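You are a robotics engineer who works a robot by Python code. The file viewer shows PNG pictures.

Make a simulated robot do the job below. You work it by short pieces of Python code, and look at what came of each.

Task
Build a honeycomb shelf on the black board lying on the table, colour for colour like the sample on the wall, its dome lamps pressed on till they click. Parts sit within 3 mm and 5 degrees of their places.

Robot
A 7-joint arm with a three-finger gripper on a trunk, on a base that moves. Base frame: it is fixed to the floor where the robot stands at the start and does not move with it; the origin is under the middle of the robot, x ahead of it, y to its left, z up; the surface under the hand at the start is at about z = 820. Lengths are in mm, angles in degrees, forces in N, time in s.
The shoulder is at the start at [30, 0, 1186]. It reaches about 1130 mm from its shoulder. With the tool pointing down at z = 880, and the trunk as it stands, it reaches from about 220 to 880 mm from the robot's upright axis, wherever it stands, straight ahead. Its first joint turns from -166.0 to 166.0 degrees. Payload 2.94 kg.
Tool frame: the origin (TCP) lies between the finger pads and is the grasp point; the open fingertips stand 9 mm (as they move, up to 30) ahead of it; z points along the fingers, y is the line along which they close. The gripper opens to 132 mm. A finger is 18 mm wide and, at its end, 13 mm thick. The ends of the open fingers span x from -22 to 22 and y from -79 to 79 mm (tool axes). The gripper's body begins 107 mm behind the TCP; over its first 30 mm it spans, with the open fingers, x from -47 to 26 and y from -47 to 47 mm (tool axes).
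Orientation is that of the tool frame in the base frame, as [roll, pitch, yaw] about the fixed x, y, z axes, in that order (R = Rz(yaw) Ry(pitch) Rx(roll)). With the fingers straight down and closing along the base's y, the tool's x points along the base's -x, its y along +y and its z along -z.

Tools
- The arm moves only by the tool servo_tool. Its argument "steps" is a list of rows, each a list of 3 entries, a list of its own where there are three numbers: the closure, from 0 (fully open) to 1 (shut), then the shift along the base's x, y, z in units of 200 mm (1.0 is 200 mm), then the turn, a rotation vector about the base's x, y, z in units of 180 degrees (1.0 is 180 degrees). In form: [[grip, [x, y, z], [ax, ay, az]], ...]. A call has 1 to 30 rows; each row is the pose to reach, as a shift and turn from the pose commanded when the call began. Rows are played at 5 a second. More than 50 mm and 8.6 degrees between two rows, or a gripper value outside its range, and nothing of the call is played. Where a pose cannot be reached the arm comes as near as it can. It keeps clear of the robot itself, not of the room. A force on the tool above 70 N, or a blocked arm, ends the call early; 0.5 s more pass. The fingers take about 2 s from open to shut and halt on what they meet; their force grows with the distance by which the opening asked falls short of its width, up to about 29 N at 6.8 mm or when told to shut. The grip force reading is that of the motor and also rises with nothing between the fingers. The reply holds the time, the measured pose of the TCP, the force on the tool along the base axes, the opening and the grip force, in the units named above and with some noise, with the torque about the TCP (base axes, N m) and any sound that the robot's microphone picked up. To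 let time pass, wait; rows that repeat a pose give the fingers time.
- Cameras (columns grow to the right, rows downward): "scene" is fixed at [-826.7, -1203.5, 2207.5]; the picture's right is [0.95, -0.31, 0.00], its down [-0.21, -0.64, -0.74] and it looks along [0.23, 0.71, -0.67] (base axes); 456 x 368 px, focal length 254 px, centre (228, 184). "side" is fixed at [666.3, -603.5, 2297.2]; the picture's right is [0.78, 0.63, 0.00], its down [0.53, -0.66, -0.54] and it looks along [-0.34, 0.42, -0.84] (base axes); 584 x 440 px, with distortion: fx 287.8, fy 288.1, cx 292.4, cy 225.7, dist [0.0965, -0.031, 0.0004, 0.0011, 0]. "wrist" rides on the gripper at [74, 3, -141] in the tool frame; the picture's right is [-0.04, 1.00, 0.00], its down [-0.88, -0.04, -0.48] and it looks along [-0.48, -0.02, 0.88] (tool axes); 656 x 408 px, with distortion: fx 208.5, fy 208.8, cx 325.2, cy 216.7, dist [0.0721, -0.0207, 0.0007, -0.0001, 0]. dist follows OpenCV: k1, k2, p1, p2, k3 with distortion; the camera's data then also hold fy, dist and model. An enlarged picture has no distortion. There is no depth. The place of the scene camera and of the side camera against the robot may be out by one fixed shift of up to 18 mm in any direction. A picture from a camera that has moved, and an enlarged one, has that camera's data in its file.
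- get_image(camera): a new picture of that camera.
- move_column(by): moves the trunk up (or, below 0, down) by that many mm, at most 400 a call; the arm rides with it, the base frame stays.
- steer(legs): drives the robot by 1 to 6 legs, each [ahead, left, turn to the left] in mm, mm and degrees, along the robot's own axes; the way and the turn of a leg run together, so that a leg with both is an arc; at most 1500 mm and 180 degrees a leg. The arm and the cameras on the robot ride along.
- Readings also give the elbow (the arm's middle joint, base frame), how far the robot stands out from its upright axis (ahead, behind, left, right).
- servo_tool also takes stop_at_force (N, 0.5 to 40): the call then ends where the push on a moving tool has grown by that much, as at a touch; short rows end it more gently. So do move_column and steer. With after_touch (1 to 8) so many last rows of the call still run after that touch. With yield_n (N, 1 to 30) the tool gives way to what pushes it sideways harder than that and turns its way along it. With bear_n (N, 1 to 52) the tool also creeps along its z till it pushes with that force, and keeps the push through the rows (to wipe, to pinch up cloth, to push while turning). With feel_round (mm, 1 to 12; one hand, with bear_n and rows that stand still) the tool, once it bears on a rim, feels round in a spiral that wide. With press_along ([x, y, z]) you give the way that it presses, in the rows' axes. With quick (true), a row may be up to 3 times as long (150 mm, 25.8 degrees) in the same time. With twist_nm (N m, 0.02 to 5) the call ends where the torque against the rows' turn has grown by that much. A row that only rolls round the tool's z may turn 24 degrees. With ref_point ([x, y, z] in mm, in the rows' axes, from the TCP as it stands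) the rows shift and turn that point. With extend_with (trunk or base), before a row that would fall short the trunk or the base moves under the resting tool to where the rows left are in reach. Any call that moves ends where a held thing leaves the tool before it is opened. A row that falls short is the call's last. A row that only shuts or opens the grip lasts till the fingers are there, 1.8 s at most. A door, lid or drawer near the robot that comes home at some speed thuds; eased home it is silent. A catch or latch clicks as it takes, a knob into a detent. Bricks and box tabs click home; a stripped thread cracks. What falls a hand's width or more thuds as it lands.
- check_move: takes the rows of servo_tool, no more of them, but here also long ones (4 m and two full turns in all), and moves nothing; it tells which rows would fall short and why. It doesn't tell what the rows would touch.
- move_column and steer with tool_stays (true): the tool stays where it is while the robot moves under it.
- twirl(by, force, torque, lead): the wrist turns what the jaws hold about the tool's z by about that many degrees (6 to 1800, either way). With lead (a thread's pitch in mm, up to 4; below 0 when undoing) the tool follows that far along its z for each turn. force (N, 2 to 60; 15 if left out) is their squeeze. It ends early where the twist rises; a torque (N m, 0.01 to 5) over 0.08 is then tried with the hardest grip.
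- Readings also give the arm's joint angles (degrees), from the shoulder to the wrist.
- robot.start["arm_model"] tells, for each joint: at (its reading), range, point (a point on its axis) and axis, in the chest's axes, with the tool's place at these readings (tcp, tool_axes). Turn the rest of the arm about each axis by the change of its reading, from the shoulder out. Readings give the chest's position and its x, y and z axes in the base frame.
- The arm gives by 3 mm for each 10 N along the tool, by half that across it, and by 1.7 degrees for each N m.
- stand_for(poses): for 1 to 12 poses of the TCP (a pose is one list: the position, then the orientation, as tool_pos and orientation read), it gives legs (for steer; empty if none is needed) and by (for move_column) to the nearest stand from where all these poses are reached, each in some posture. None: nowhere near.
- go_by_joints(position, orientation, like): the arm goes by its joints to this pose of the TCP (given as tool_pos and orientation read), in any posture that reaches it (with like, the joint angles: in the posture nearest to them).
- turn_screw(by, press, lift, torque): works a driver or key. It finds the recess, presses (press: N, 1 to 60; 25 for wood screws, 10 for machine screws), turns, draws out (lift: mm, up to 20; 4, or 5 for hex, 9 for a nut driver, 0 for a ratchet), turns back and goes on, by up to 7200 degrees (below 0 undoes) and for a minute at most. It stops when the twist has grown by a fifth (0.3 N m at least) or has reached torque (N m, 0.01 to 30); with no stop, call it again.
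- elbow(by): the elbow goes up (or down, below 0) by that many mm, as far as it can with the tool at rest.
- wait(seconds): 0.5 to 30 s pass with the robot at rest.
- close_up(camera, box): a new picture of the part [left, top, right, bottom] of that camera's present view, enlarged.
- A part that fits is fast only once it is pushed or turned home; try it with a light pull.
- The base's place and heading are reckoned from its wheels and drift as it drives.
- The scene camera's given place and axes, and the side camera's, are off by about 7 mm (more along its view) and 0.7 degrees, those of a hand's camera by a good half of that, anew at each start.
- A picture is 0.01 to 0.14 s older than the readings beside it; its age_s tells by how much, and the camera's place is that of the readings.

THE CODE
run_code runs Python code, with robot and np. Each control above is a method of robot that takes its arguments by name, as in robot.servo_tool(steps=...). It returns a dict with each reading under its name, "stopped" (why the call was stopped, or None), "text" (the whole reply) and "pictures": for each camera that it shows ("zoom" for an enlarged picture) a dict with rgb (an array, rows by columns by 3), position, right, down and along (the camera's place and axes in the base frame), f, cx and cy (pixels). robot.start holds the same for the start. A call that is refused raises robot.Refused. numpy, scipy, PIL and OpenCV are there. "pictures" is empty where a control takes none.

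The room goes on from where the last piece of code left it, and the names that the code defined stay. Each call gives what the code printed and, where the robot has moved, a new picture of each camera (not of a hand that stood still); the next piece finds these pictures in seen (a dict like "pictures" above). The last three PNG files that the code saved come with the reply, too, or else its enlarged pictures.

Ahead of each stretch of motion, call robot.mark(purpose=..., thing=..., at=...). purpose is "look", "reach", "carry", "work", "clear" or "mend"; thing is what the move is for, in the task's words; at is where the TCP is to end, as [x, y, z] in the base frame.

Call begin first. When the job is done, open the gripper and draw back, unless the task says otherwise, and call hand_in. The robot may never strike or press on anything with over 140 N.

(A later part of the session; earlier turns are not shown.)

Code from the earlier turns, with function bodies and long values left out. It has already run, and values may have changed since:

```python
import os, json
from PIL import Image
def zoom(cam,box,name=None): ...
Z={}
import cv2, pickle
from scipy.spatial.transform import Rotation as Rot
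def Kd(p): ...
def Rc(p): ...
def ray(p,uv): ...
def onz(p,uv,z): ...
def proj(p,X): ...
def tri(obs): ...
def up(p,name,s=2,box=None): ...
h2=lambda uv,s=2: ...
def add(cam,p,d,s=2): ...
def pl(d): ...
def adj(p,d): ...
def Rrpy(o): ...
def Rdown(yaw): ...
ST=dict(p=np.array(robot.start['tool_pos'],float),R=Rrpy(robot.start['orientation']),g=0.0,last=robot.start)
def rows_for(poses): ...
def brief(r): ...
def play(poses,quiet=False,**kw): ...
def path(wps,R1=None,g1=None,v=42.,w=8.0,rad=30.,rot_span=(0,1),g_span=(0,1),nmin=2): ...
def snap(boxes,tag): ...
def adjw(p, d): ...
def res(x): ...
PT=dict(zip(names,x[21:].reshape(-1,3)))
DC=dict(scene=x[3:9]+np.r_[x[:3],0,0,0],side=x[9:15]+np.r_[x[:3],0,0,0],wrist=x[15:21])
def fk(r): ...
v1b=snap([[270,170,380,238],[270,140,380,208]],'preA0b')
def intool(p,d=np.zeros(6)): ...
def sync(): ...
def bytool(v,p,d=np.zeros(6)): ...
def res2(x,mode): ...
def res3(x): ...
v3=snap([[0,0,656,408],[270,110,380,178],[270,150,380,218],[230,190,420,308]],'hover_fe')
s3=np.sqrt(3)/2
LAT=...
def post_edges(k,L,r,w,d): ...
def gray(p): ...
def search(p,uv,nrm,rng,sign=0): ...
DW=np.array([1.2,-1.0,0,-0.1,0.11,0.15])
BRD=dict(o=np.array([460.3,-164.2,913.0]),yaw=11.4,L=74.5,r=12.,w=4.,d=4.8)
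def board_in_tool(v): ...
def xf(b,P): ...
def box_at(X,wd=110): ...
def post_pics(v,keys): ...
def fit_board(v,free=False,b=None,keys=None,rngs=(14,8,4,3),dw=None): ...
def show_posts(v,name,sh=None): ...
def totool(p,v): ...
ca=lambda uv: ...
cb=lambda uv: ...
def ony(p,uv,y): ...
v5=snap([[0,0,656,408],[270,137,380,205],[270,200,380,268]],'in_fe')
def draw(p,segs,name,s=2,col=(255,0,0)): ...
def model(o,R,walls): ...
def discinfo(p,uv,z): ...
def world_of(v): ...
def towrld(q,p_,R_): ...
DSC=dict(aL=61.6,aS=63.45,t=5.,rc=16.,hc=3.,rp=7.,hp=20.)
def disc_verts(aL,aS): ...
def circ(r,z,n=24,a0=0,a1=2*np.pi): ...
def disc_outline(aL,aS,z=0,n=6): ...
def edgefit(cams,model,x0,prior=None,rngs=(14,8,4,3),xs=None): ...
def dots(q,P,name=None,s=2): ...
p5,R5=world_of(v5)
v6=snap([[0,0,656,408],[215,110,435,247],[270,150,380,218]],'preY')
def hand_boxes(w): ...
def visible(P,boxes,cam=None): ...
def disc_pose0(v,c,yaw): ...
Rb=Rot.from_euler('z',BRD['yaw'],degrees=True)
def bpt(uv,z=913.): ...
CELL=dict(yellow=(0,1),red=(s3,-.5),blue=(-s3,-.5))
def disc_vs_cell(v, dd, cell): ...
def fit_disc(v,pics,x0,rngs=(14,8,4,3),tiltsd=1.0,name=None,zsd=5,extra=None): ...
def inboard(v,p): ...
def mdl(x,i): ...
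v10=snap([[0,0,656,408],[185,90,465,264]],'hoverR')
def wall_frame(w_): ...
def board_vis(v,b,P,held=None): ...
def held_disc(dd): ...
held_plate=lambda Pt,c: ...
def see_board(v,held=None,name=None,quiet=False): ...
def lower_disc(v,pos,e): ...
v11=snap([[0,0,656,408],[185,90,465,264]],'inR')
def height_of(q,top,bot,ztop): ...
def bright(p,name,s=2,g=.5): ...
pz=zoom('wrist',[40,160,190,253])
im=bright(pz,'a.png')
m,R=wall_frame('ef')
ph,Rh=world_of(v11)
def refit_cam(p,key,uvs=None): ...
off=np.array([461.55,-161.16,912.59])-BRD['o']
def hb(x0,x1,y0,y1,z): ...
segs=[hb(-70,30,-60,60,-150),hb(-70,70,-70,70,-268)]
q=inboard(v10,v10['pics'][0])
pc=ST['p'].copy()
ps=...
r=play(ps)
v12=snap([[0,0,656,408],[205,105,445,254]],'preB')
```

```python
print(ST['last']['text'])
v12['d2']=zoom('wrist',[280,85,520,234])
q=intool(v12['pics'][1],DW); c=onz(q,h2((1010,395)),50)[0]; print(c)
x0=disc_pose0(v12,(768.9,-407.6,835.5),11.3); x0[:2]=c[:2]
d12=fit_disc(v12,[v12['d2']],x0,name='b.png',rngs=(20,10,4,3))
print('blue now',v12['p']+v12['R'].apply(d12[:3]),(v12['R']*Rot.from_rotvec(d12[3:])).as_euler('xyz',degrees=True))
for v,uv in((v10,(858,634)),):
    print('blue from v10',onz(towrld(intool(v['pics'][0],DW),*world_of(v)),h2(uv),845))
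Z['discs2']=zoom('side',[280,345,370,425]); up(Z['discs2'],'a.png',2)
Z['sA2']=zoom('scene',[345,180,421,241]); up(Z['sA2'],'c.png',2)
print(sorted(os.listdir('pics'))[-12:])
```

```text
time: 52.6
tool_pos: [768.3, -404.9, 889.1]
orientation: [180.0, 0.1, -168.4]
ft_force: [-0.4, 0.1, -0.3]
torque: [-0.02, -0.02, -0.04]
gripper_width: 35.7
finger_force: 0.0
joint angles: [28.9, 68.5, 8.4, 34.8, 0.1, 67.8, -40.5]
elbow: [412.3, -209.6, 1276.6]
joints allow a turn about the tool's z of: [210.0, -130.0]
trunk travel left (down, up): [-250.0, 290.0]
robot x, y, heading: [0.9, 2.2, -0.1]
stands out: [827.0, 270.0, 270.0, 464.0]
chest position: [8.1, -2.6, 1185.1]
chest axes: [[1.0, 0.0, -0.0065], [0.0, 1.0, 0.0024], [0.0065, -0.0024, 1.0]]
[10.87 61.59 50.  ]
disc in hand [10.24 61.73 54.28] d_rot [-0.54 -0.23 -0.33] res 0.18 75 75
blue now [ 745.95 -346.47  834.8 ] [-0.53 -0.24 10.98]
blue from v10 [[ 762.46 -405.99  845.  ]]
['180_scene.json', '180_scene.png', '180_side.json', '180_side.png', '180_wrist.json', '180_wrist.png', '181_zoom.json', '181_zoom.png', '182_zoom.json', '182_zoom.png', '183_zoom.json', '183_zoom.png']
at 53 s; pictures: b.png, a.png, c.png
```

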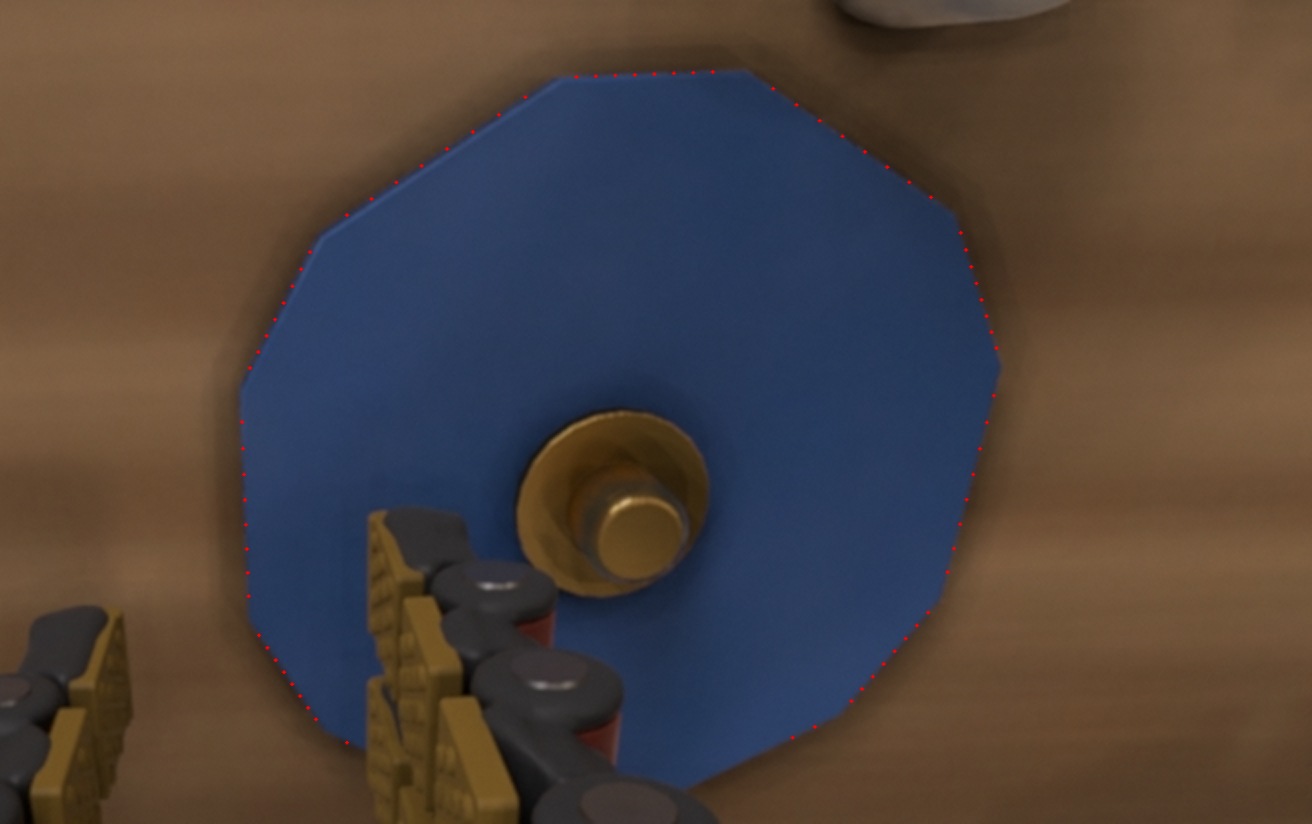

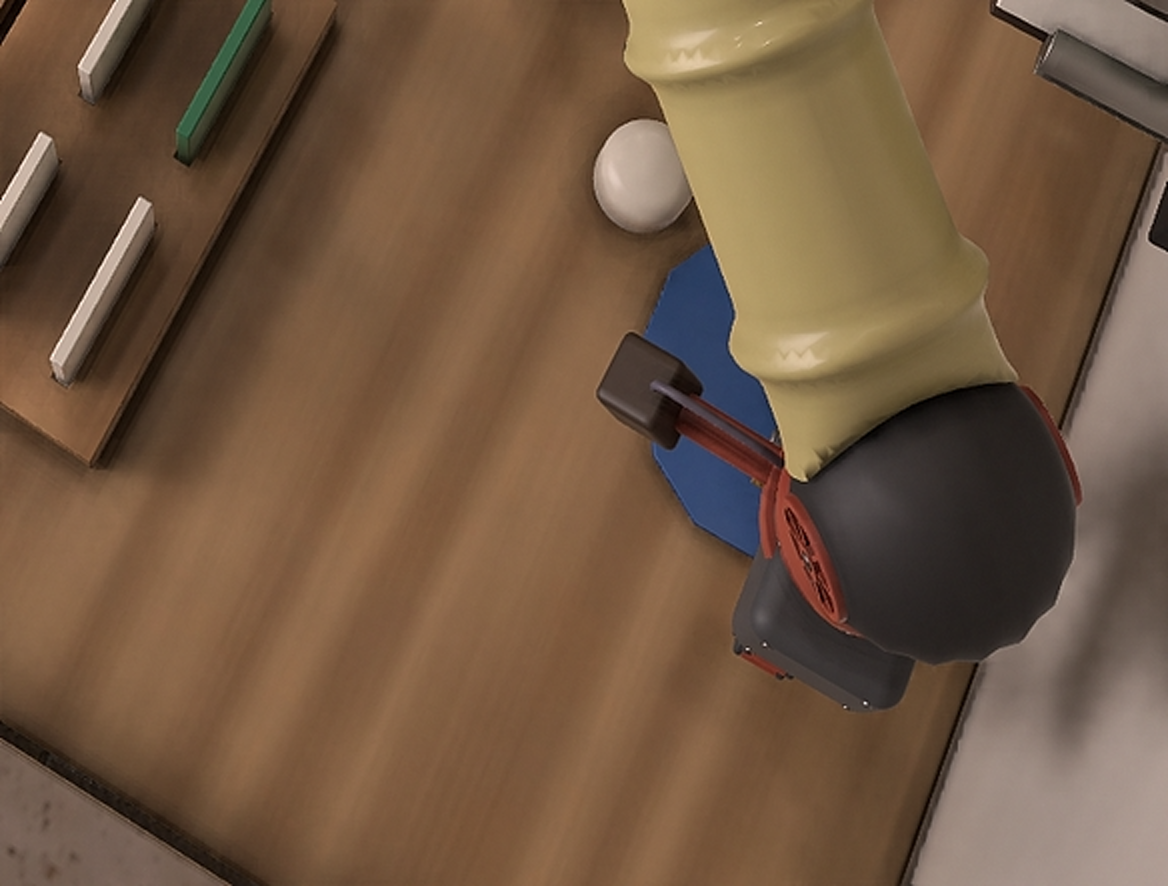

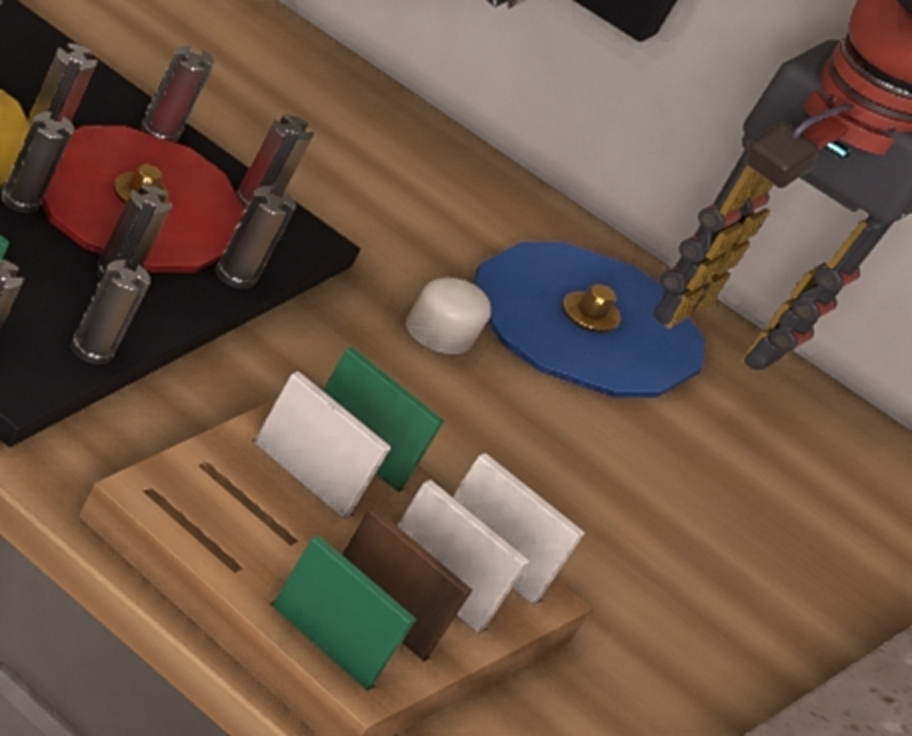

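```python
R1=ST['R']; tgt=ST['p']+R1.apply(d12[:3]-[-0.5,0.6,24.0]); print(tgt)
robot.mark(purpose='reach',thing='blue back panel',at=tgt.tolist())
r=play(path([np.r_[tgt[:2],ST['p'][2]],tgt],R1,0.76,v=22,rad=14))
v13=snap([[0,0,656,408],[185,90,465,264]],'atB')
d13=fit_disc(v13,[v13['pics'][1]],np.r_[-0.5,0.6,24,d12[3:]],name='a.png',rngs=(20,10,4,3))
if np.abs(d13[:3]-[-0.5,0.6,24]).max()<2.0:
    r=play([(tgt,R1,1.0)])
    v14=snap([[185,90,465,264]],'gripB'); d14=fit_disc(v14,v14['pics'],d13,name='a.png',tiltsd=3)
```

```text
[ 746.19 -349.76  859.72]
t 54.9 pos [745.7, -348.4, 860.3] ori [179.9, 0.0, -168.5] F [-0.5, -0.7, 0.3] T [-0.01, -0.01, -0.02] w 32.5 ff 0.0 stop None
   joints allow a turn about the tool's z of: [210.0, -130.0]
disc in hand [ 0.49  1.41 24.75] d_rot [ 0.51 -0.09  0.15] res 0.16 63 63
t 56.0 pos [745.4, -348.0, 860.0] ori [179.9, 0.0, -168.5] F [0.1, 0.0, 0.1] T [0.0, 0.0, -0.01] w 14.9 ff 28.3 stop None
   mean force: [0.18, 0.03, 0.1] | joints allow a turn about the tool's z of: [210.0, -130.0]
disc in hand [ 0.28  0.46 24.44] d_rot [-0.08 -0.06  0.11] res 0.17 65 65
at 56 s; pictures: scene, wrist, side, a.png
```

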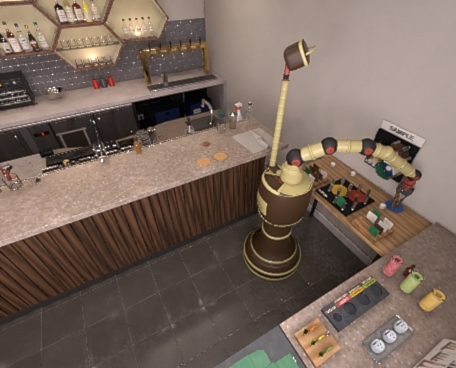

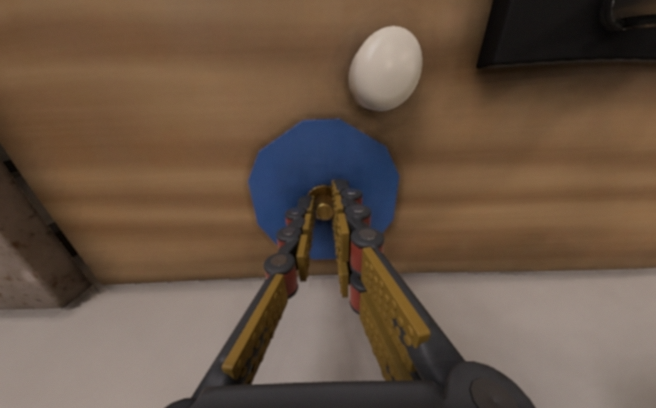

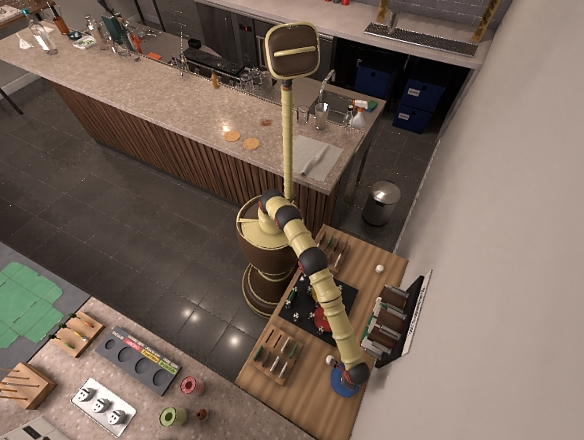

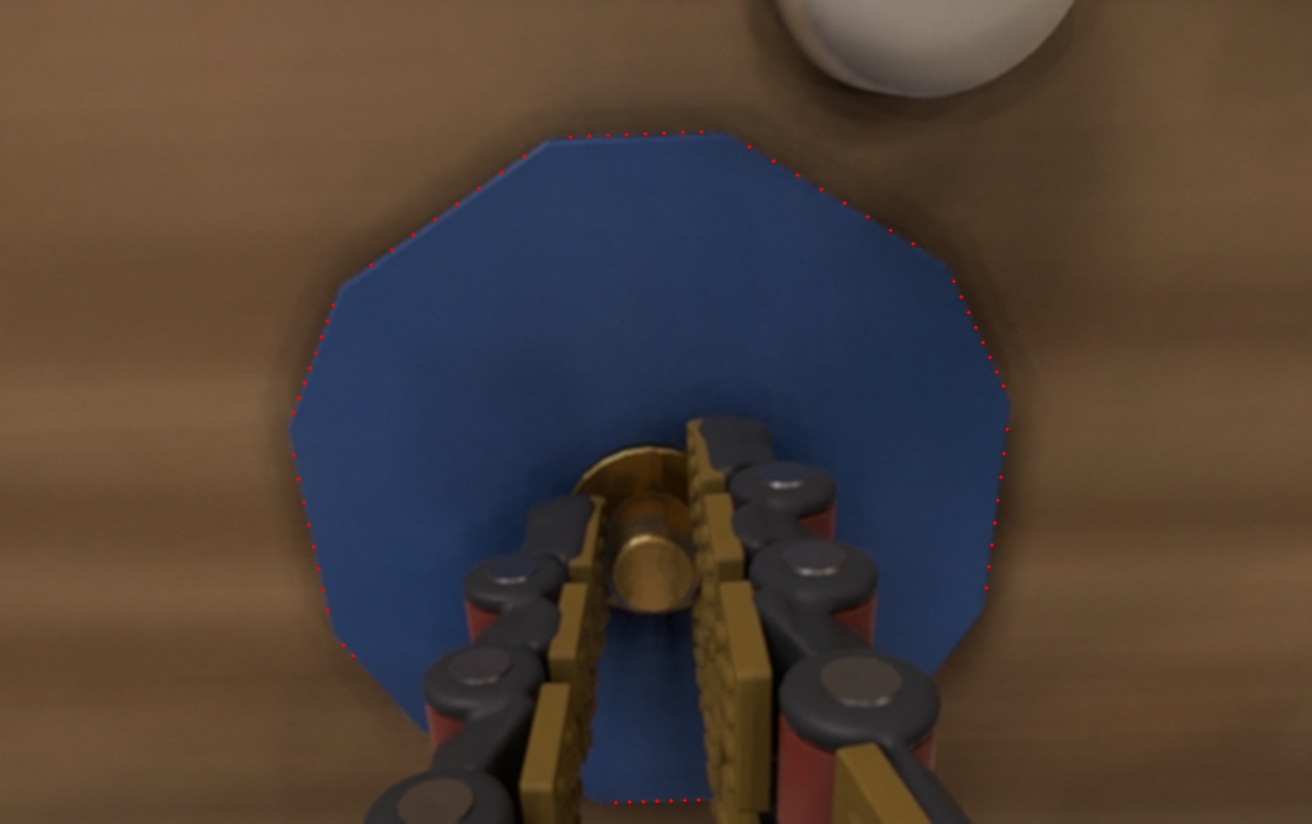

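```python
def disc_world(th,s,zlow,cell='blue'):
    """top-face centre and turn of the disc in the world: tilt th, shift s along u, lowest edge at zlow"""
    t=np.radians(th); Rd=Rot.from_euler('y',-th,degrees=True)   # -u side low
    mid=np.r_[np.array(CELL[cell])*BRD['L']+[s,0],zlow-913+DSC['aS']*np.sin(t)+2.5*np.cos(t)]
    top=mid+Rd.apply([0,0,2.5]); return top,Rd
def clear(top,Rd):
    P=np.r_[disc_outline(DSC['aL']+.2,DSC['aS']+.2,0,n=40)[0],disc_outline(DSC['aL']+.2,DSC['aS']+.2,-5,n=40)[0]]; P=Rd.apply(P)+top
    return {k:round(np.linalg.norm(P[:,:2]-np.array(LAT[k])*BRD['L'],axis=1).min()-11.9,2) for k in 'defkjg'},round(P[:,0].min()-(-2*s3*BRD['L']+3),2),round(P[:,2].min(),2)
for th,s in((20,1.6),(20,1.3),(15,1.0),(10,.3),(5,0),(0,0)): print(th,s,clear(*disc_world(th,s,847)))
def tool_for(top,Rd,dd):
    # choose the disc's turn (mod 60) nearest to how it is held
    Rw=Rb*Rd*Rot.from_rotvec(dd[3:]).inv(); return BRD['o']+Rb.apply(top)-Rw.apply(dd[:3]),Rw
ph,Rh=tool_for(*disc_world(20,1.5,939),d14); print(ph,Rh.as_euler('xyz',degrees=True))
pl_,Rl=tool_for(*disc_world(20,1.5,847),d14); pe,Re=tool_for(*disc_world(0,0,847),d14); print(pl_,pe,Re.as_euler('xyz',degrees=True))
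p0=ST['p'].copy()
ps=path([p0+[0,0,98],(640,-350,985),ph+[0,0,22],ph],Rh,1.0,rad=50,rot_span=(0.4,0.92))
print(len(ps),robot.check_move(steps=rows_for(ps+[(pl_,Rl,1.),(pe,Re,1.)]))['text'])
robot.mark(purpose='carry',thing='blue back panel',at=pe.tolist())
r=play(ps)
v15=snap([[0,0,656,408],[185,90,465,264]],'hoverB')
dd=fit_disc(v15,[v15['pics'][1]],d14,name='a.png',tiltsd=3); see_board(v15,held_disc(dd),'b.png'); pos,e=disc_vs_cell(v15,dd,'blue')
up(v15['pics'][0],'c.png',2)
```

```text
20 1.6 ({'d': np.float64(0.8), 'e': np.float64(4.29), 'f': np.float64(4.29), 'k': np.float64(0.8), 'j': np.float64(1.48), 'g': np.float64(1.48)}, np.float64(2.45), np.float64(-66.07))
20 1.3 ({'d': np.float64(0.8), 'e': np.float64(4.03), 'f': np.float64(4.03), 'k': np.float64(0.8), 'j': np.float64(1.74), 'g': np.float64(1.74)}, np.float64(2.15), np.float64(-66.07))
15 1.0 ({'d': np.float64(0.8), 'e': np.float64(2.7), 'f': np.float64(2.7), 'k': np.float64(0.8), 'j': np.float64(0.96), 'g': np.float64(0.96)}, np.float64(0.39), np.float64(-66.05))
10 0.3 ({'d': np.float64(0.8), 'e': np.float64(1.39), 'f': np.float64(1.39), 'k': np.float64(0.8), 'j': np.float64(0.87), 'g': np.float64(0.87)}, np.float64(-1.3), np.float64(-66.03))
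5 0 ({'d': np.float64(0.8), 'e': np.float64(0.79), 'f': np.float64(0.79), 'k': np.float64(0.8), 'j': np.float64(0.79), 'g': np.float64(0.79)}, np.float64(-2.11), np.float64(-66.02))
0 0 ({'d': np.float64(0.81), 'e': np.float64(0.81), 'f': np.float64(0.81), 'k': np.float64(0.81), 'j': np.float64(0.81), 'g': np.float64(0.81)}, np.float64(-2.13), np.float64(-66.0))
[ 397.33 -215.41  988.51] [-179.98   19.71 -168.22]
[ 397.33 -215.41  896.51] [ 404.92 -213.88  876.44] [ 179.89   -0.29 -168.24]
15 every row is in reach
t 59.5 pos [395.3, -213.8, 988.3] ori [-180.0, 20.0, -168.2] F [0.3, -0.5, -1.6] T [-0.01, 0.02, -0.01] w 14.9 ff 28.3 stop None
   joints allow a turn about the tool's z of: [280.0, -100.0]
disc in hand [ 0.34  0.48 24.54] d_rot [0.13 0.22 0.13] res 0.16 63 64
posts abefk res 0.40 202 226 hand [ 398.12 -213.56  988.83] [-179.96   20.   -168.16]
disc against cell [ 1.88  1.68 52.66] [  0.07 -20.08   0.19]
at 59 s; pictures: scene, wrist, side, a.png, b.png, c.png
```

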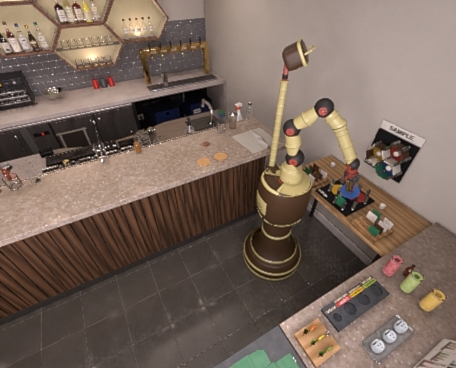

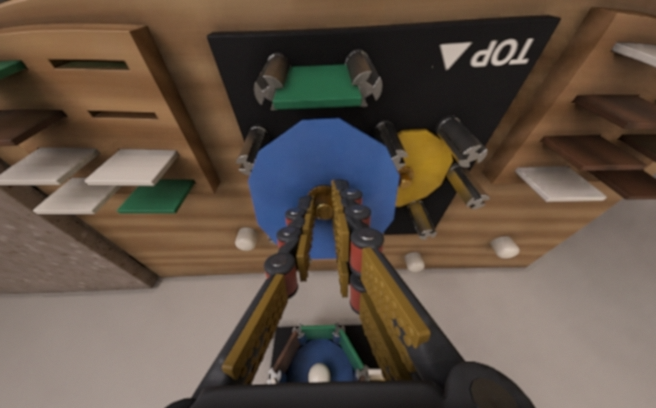

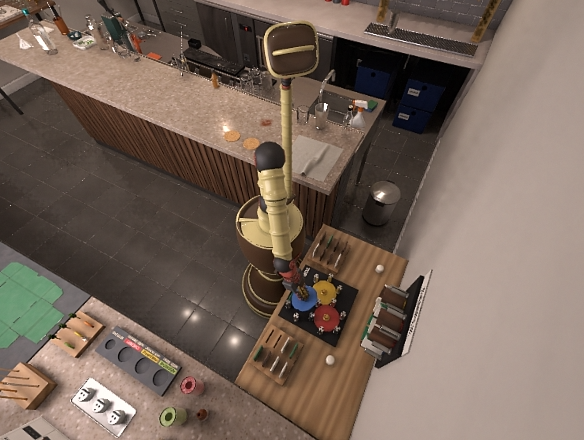

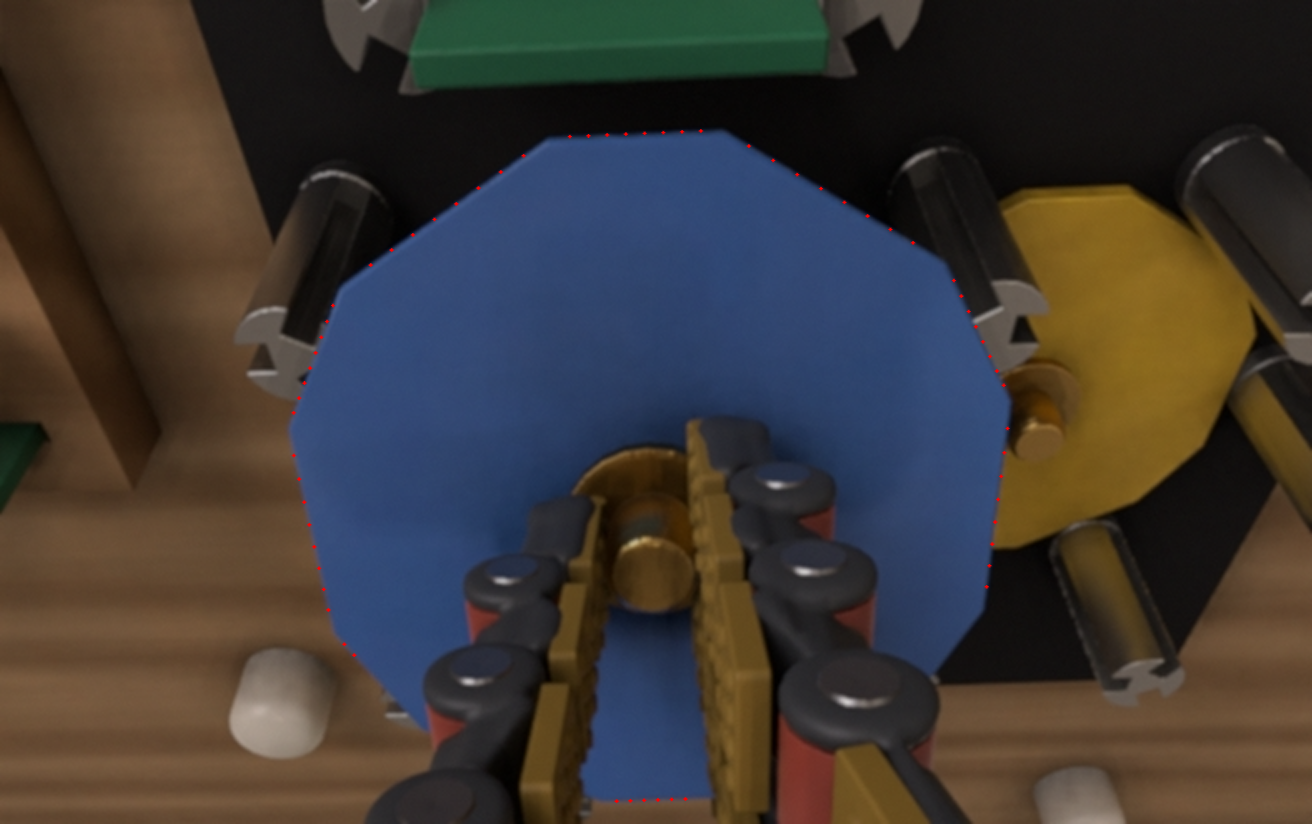

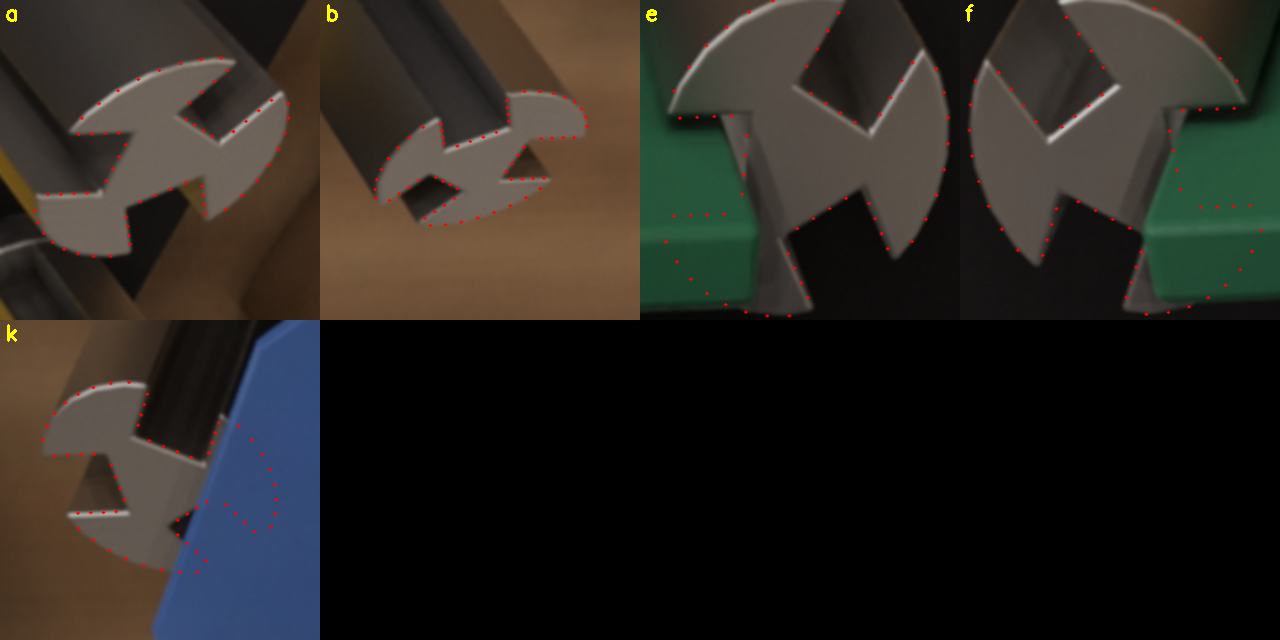

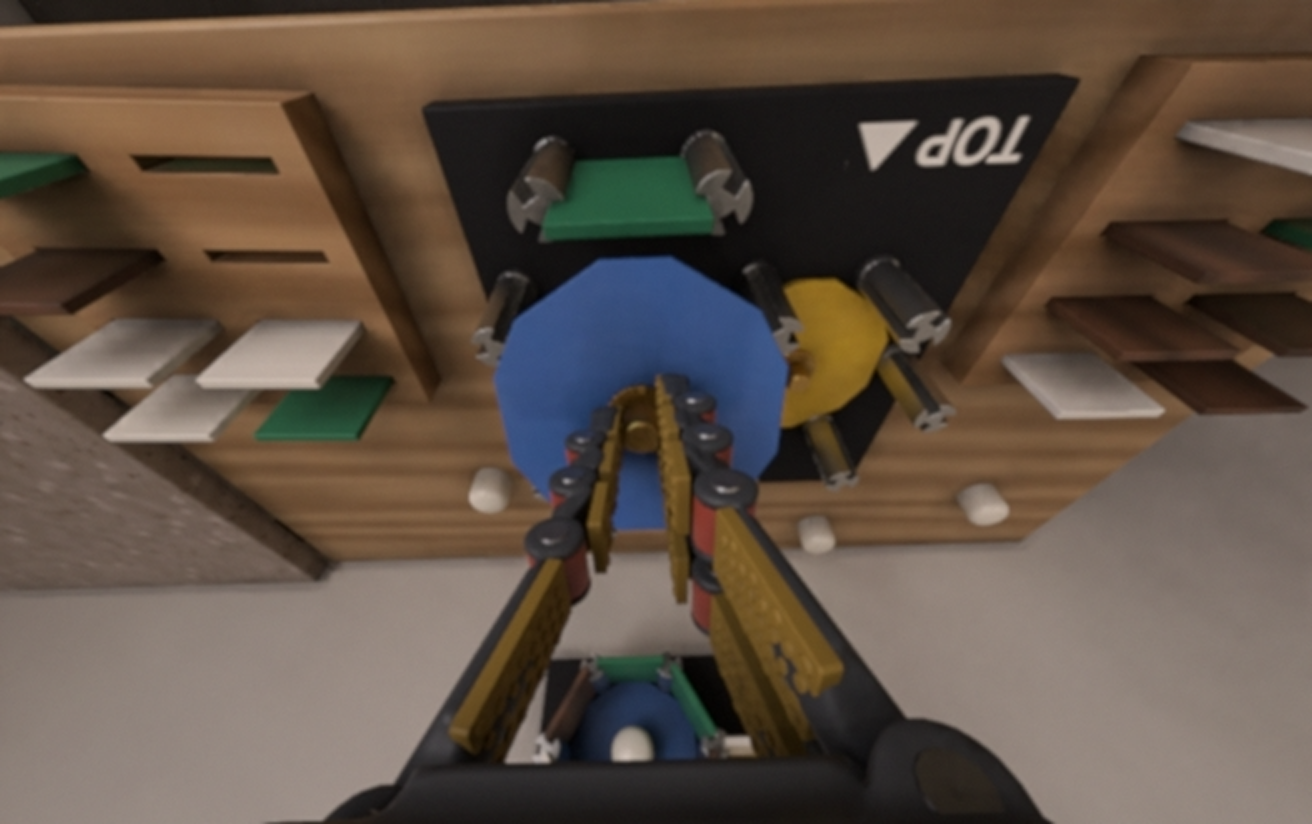

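```python
DSC.update(aL=61.8,aS=63.65)
dd=fit_disc(v15,[v15['pics'][1]],dd,tiltsd=3,rngs=(4,3)); pos,e=disc_vs_cell(v15,dd,'blue')
pw,Rw=world_of(v15); ST['p']=pw.copy(); Rcorr=ST['R']*Rw.inv()   # keep the commanded turn
pl_,Rl=tool_for(*disc_world(20,1.35,848.5),dd); print(pw,pl_,(Rl*Rw.inv()).as_rotvec(degrees=True))
R1=(Rl*Rw.inv())*ST['R']; D=pw[2]-pl_[2]; p0=np.r_[pl_[:2],pw[2]]
ps=[((pw+p0)/2-[0,0,1.2],R1,1.0)]+[(p0-[0,0,d],R1,1.0) for d in [3.5,6.5,10]+list(np.linspace(14.5,D-3,16))+[D-1,D]]
r=play(ps,stop_at_force=4)
v16=snap([[0,0,656,408],[185,90,465,264]],'lowB')
dd16=fit_disc(v16,[v16['pics'][1]],dd,name='a.png',tiltsd=3,rngs=(6,4,3),extra=lambda P:P[:,0]<20); see_board(v16,held_disc(dd),'b.png'); pos,e=disc_vs_cell(v16,dd,'blue')
Z['hs']=zoom('scene',[322,170,382,219]); up(Z['hs'],'c.png',2)
```

```text
disc in hand [ 0.1   0.47 25.07] d_rot [-0.   -0.01 -0.  ] res 0.15 63 64
disc against cell [ 2.29  1.67 52.24] [  0.07 -20.08   0.19]
[ 398.12 -213.56  988.83] [ 396.72 -215.49  898.57] [-0.08  0.07 -0.21]
t 64.3 pos [395.4, -215.9, 897.6] ori [-179.6, 19.6, -168.1] F [-1.1, 0.3, -1.1] T [0.0, 0.02, -0.03] w 14.9 ff 28.9 stop None
   joints allow a turn about the tool's z of: [330.0, -90.0]
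disc in hand [-0.59  0.38 25.21] d_rot [0.13 0.36 0.08] res 0.08 24 24
posts abefk res 0.43 186 242 hand [ 398.29 -215.91  898.27] [-179.68   19.65 -168.09]
disc against cell [  1.84  -0.78 -38.38] [ -0.22 -19.73   0.26]
at 64 s; pictures: scene, wrist, side, a.png, b.png, c.png
```

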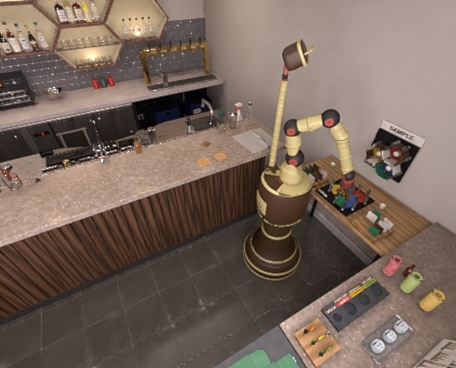

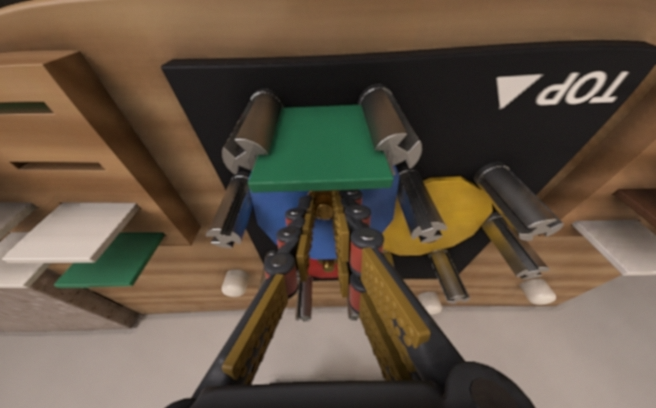

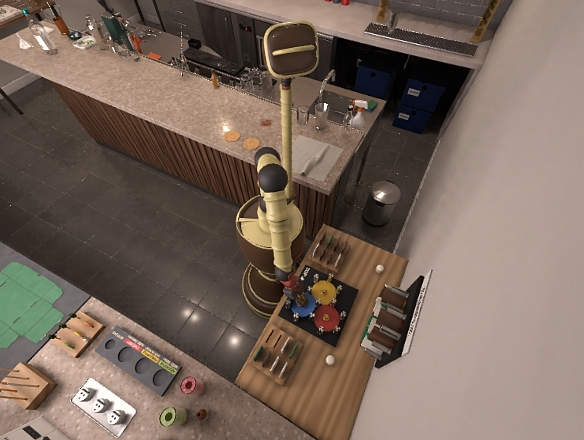

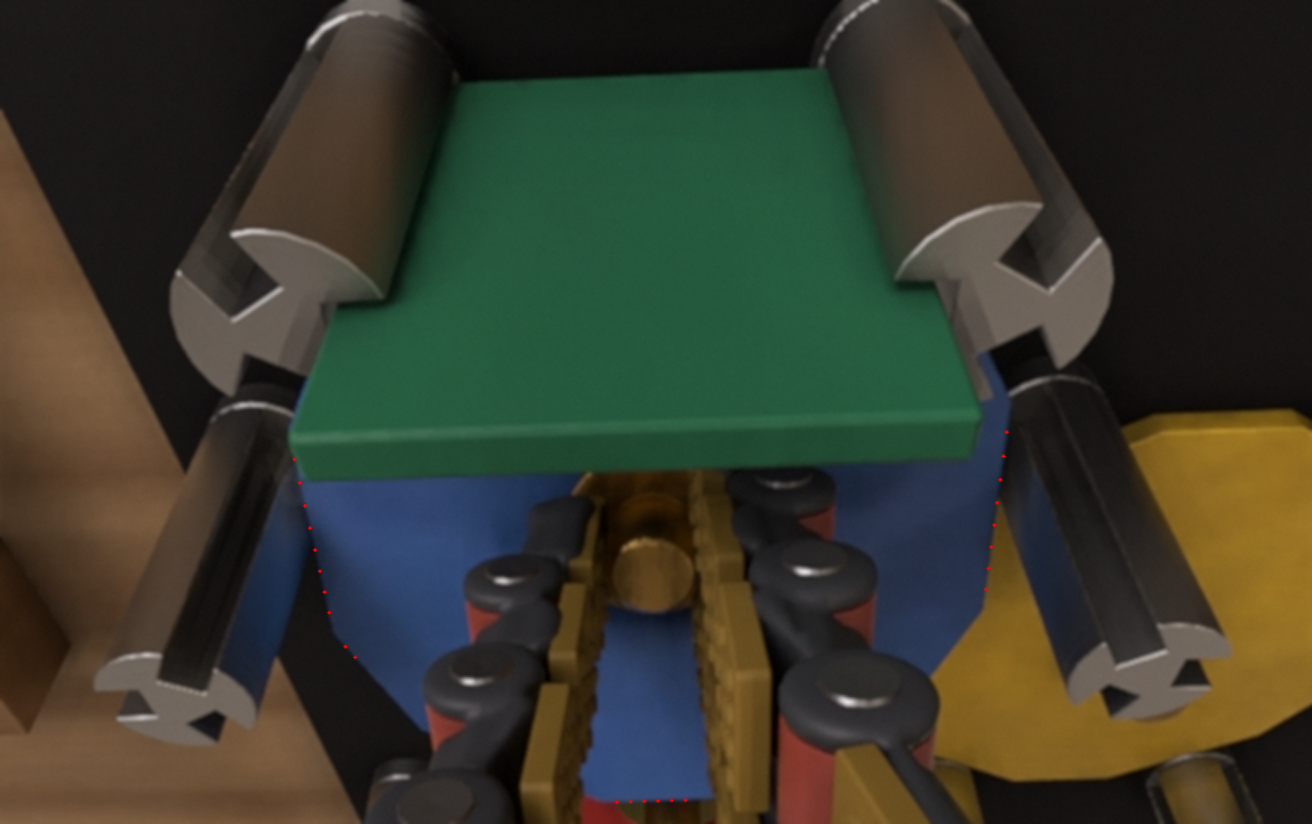

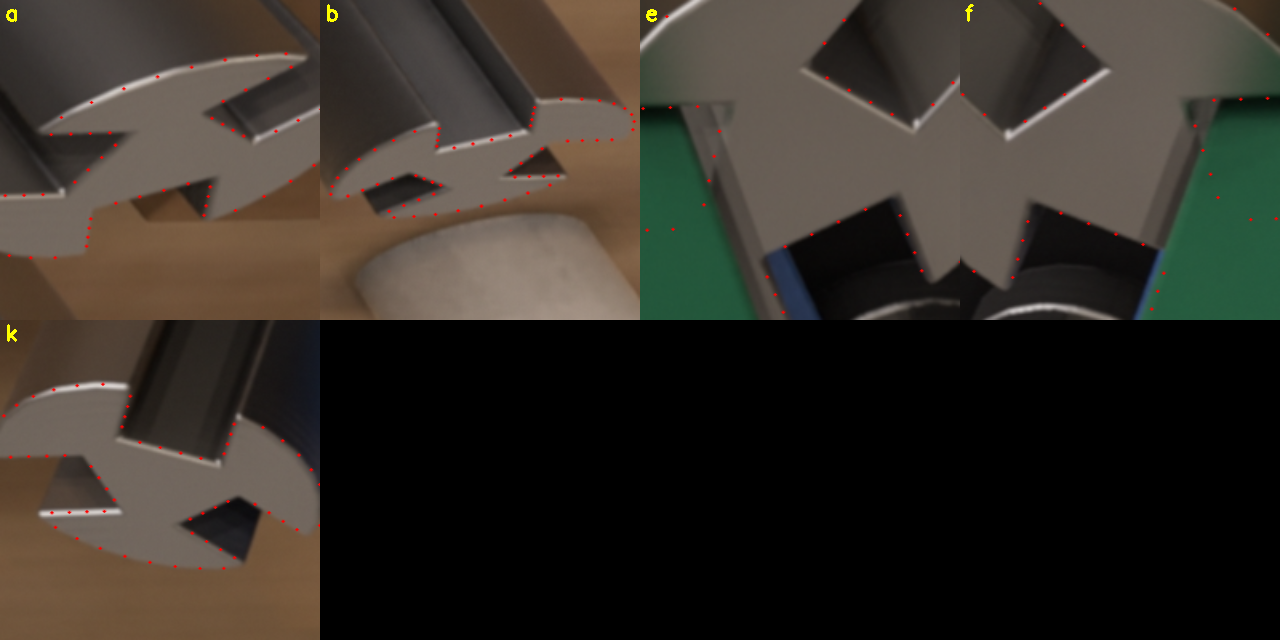

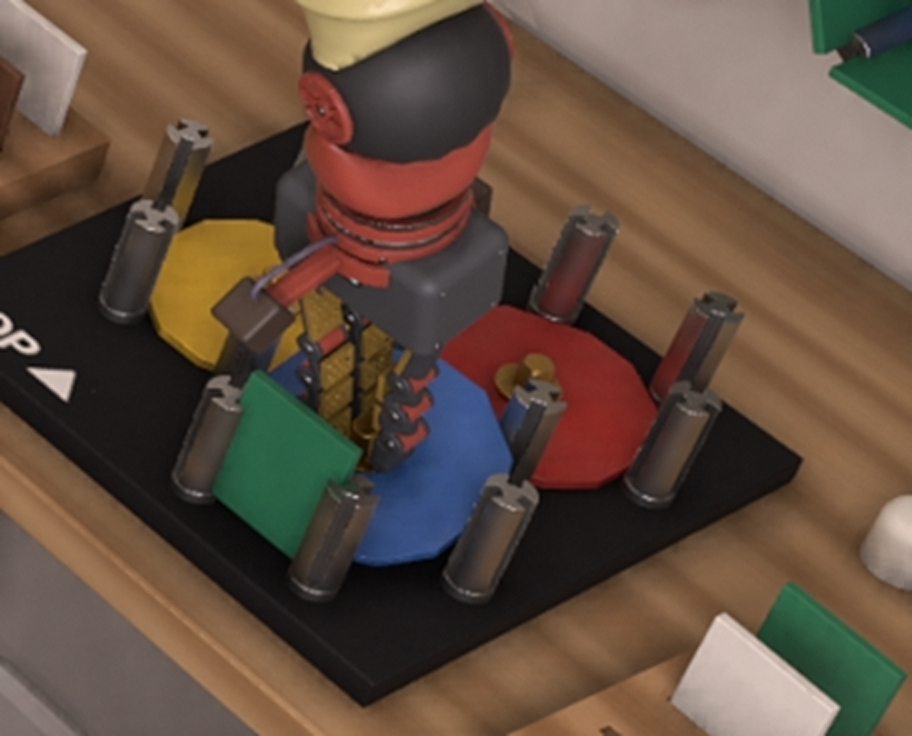

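```python
pw,Rw=world_of(v16); ST['p']=pw.copy(); Rcmd=ST['R']
ps=[]
for th,s,z in [(19.5,1.9,847.5),(18.5,1.4,846.9),(16.5,1.2,846.8),(14.5,.9,846.8),(12.5,.6,846.8),(10.5,.3,846.8),(8.5,.1,846.8),(6.5,0,846.8),(4.5,0,846.8),(2.8,0,846.8),(1.4,0,846.8),(.5,0,846.8),(0,0,846.7)]:
    p_,R_=tool_for(*disc_world(th,s,z),dd); ps.append((p_,(R_*Rw.inv())*Rcmd,1.0))
r=play(ps,stop_at_force=8)
v17=snap([[0,0,656,408],[185,90,465,264]],'inB')
see_board(v17); dd17=fit_disc(v17,[v17['pics'][1]],dd,name='a.png',tiltsd=3,rngs=(10,6,4,3),extra=lambda P:P[:,0]<45);  pos,e=disc_vs_cell(v17,dd17,'blue')
Z['hs']=zoom('scene',[322,170,382,219]); up(Z['hs'],'c.png',2)
```

```text
t 67.3 pos [403.7, -213.1, 877.0] ori [179.8, 0.1, -168.5] F [3.1, 1.1, 2.3] T [-0.05, -0.13, 0.02] w 14.9 ff 29.0 stop None
   joints allow a turn about the tool's z of: [210.0, -130.0]
posts dabefk res 0.53 207 296 hand [ 403.28 -214.56  877.85] [ 179.73    0.02 -168.49]
disc in hand [-0.08  0.61 24.97] d_rot [-0.29 -0.27  0.13] res 0.11 38 40
disc against cell [ -1.24  -0.12 -60.12] [-0.   -0.37  0.01]
at 67 s; pictures: scene, wrist, side, a.png, c.png
```

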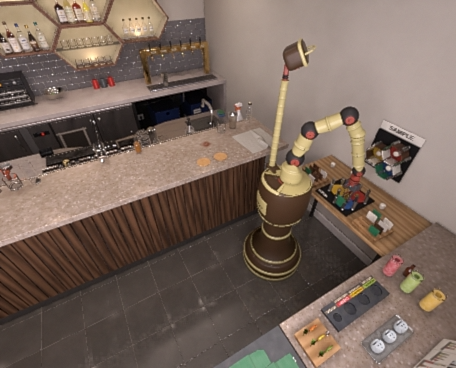

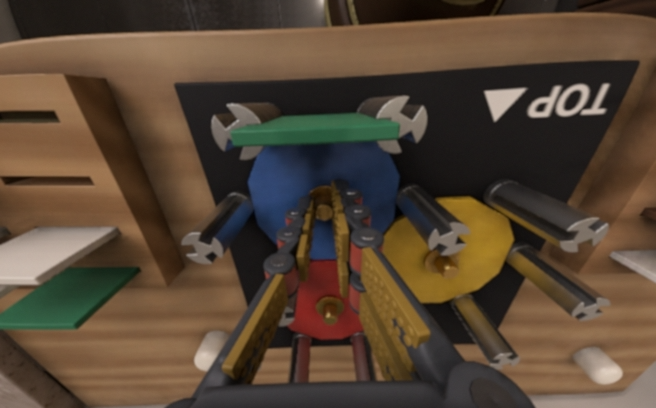

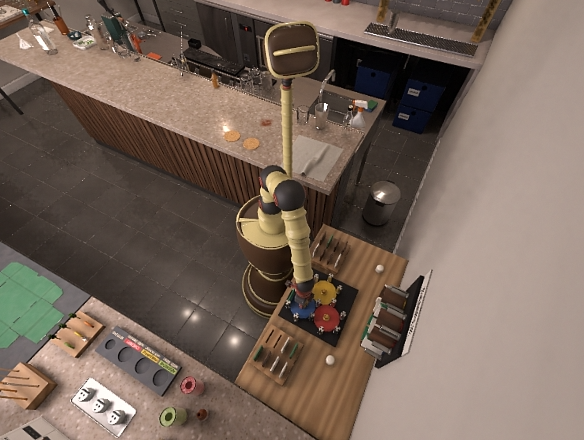

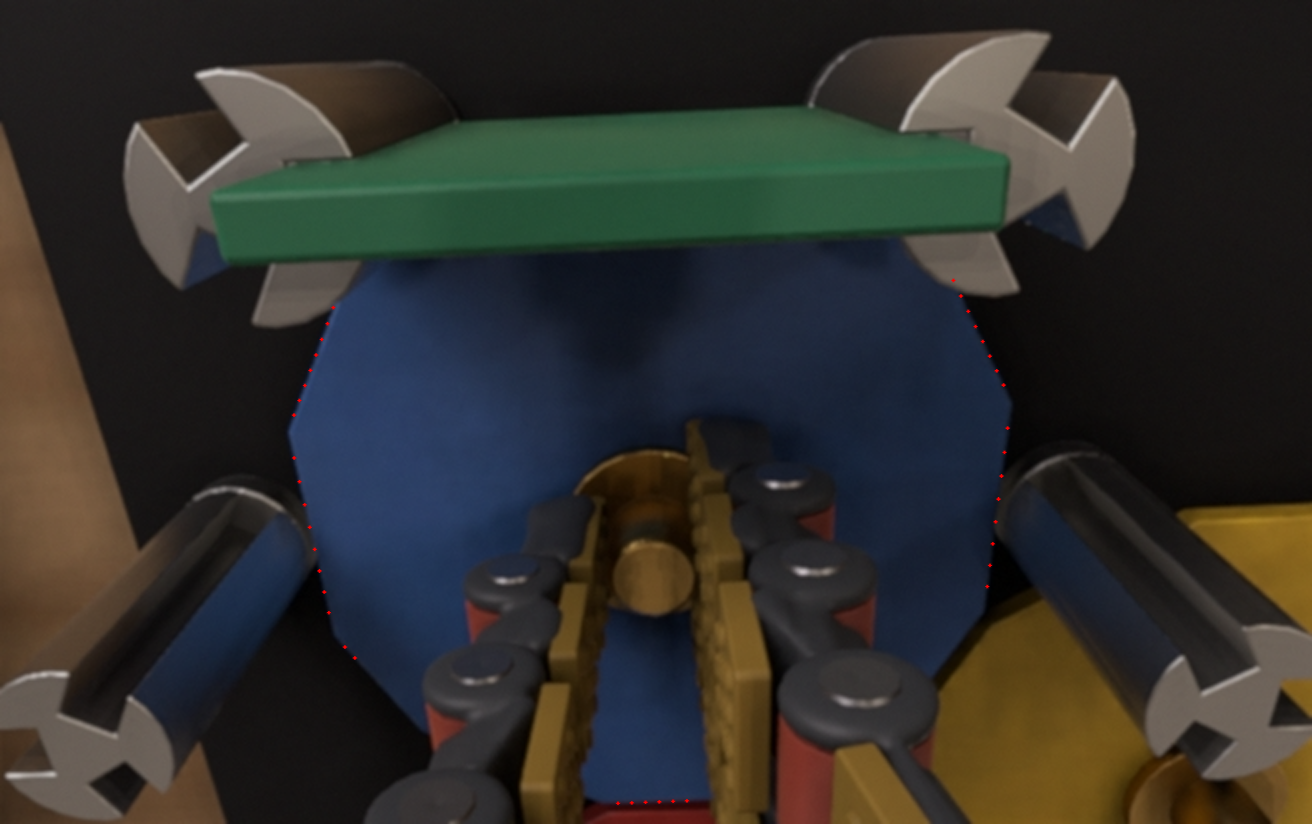

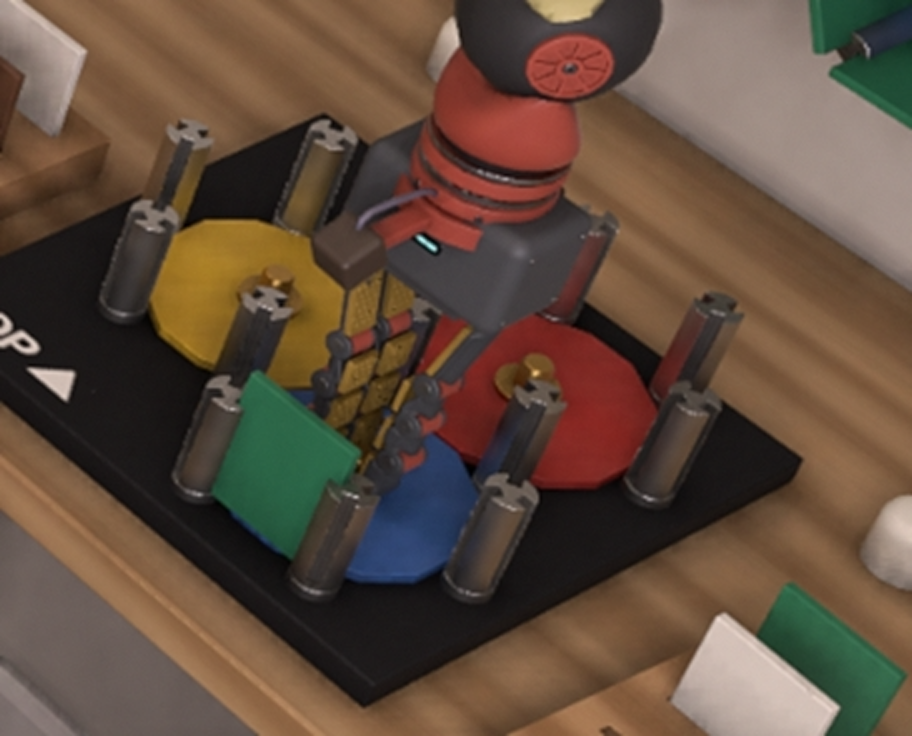

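```python
PW,PT_,PH,PR=63.8,6.0,80.0,0.8
def plate_edges(cam,hvis=PH,n=10):
    """plate frame: x along its width, y across, z down from the top face; cam in that frame"""
    lo=np.array([-PW/2,-PT_/2,0]); hi=np.array([PW/2,PT_/2,PH]); P=[];T=[];W=[]
    for ax in range(3):
        i,j=[k for k in range(3) if k!=ax]
        for si in(-1,1):
            for sj in(-1,1):
                c=np.zeros(3); c[i]=(hi[i] if si>0 else lo[i]); c[j]=(hi[j] if sj>0 else lo[j])
                ni=np.eye(3)[i]*si; nj=np.eye(3)[j]*sj; inner=c-PR*(ni+nj); d=cam-c; d[ax]=0; d/=np.linalg.norm(d)
                fi,fj=d@ni,d@nj
                vi,vj=fi>0.03,fj>0.03
                if not(vi or vj): continue
                if vi and vj: m=(ni+nj)/np.sqrt(2)
                else:
                    m=np.cross(d,np.eye(3)[ax]); m*=np.sign(m@(ni+nj)) if vi==vj else np.sign(m@(nj if vi else ni))
                k=6 if ax==1 else n
                for t in np.linspace(*((.25,.75) if ax==1 else (.05,.95)),k):
                    p=inner+PR*m; p[ax]=lo[ax]+(hi[ax]-lo[ax])*t
                    if p[2]<=hvis: P.append(p);T.append(np.eye(3)[ax])
    return np.array(P),np.array(T)
def fit_plate(v,pics,x0,hvis=PH,sd=(3,3,1.5,.7,.7,2),rngs=(14,8,4,3),name=None,quiet=False,occ=True):
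    cams=[intool(p,DW) for p in pics]; R0=Rot.from_rotvec(x0[3:6]); x0=np.array(x0,float)
    P0,T0=plate_edges(R0.inv().apply(cams[0]['position']-x0[:3]),hvis)
    h=v['w']/2; bx=[((-11,11),(-h-27,-h-.6),(-62,21)),((-24,24),(h+.6,h+27),(-62,21))]
    def mdl(x,i):
        R=Rot.from_rotvec(np.radians(x[3:6]))*R0; P=R.apply(P0)+x0[:3]+x[:3]
        return P,R.apply(T0),visible(P,bx) if occ else np.ones(len(P),bool)
    x,e,n1,n=edgefit(cams,mdl,np.zeros(6),prior=lambda x:x/np.array(sd)*.7,rngs=rngs)
    out=np.r_[x0[:3]+x[:3],(Rot.from_rotvec(np.radians(x[3:6]))*R0).as_rotvec()]
    P,T,mk=mdl(x,0); ims=[dots(c,P[mk]) for c in cams]; v['plim']=ims
    if name: Image.fromarray(np.hstack([im[:,380:940] for im in ims])).save(name)
    if not quiet: print('plate in hand',out[:3],'turn',np.degrees(out[3:]),'res %.2f'%e,n1,n)
    v['plq']=(e,n1,n); return out
o=fit_plate(v3,v3['pl'],[-1.8,0,-2.7,0,0,0],name='a.png'); print(xf(o,[[PW/2,0,PH],[-PW/2,0,PH]]))
o=fit_plate(v1b,v1b['pics'],[-1.8,-.8,78.5,0,0,0],hvis=55,name='b.png')
# the racks in the board-based world
def pmid(k): return (PT[k+'+']+PT[k+'-'])/2-off
for rk,ks in(('A','0234567'),('B','0123567')):
    print(rk,[ (k,pmid(rk+k).round(1).tolist(),round(np.degrees(np.arctan2(*(PT[rk+k+'+']-PT[rk+k+'-'])[[1,0]])),1)) for k in ks])
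```

```text
plate in hand [-0.9   0.34 -5.91] turn [ 0.12 -0.34  0.03] res 0.32 45 53
[[ 30.52   0.2   74.28]
 [-33.28   0.16  73.9 ]]
plate in hand [-3.24 -0.52 79.98] turn [ 0.27  0.63 -0.05] res 0.28 45 55
A [('0', [373.1, -429.2, 918.6], np.float64(98.6)), ('2', [459.7, -416.5, 918.9], np.float64(98.4)), ('3', [503.2, -409.6, 918.1], np.float64(98.5)), ('4', [386.6, -517.9, 917.7], np.float64(98.4)), ('5', [429.9, -511.6, 917.1], np.float64(98.5)), ('6', [472.8, -505.0, 918.0], np.float64(98.4)), ('7', [516.1, -498.7, 918.4], np.float64(98.2))]
B [('0', [278.8, 59.8, 919.4], np.float64(100.4)), ('1', [321.8, 67.4, 918.7], np.float64(100.2)), ('2', [364.3, 76.2, 919.4], np.float64(99.8)), ('3', [407.9, 82.9, 919.2], np.float64(100.5)), ('5', [306.3, 156.3, 919.6], np.float64(100.5)), ('6', [349.3, 164.3, 918.5], np.float64(100.8)), ('7', [392.4, 171.9, 919.1], np.float64(100.4))]
at 67 s; pictures: a.png, b.png
```

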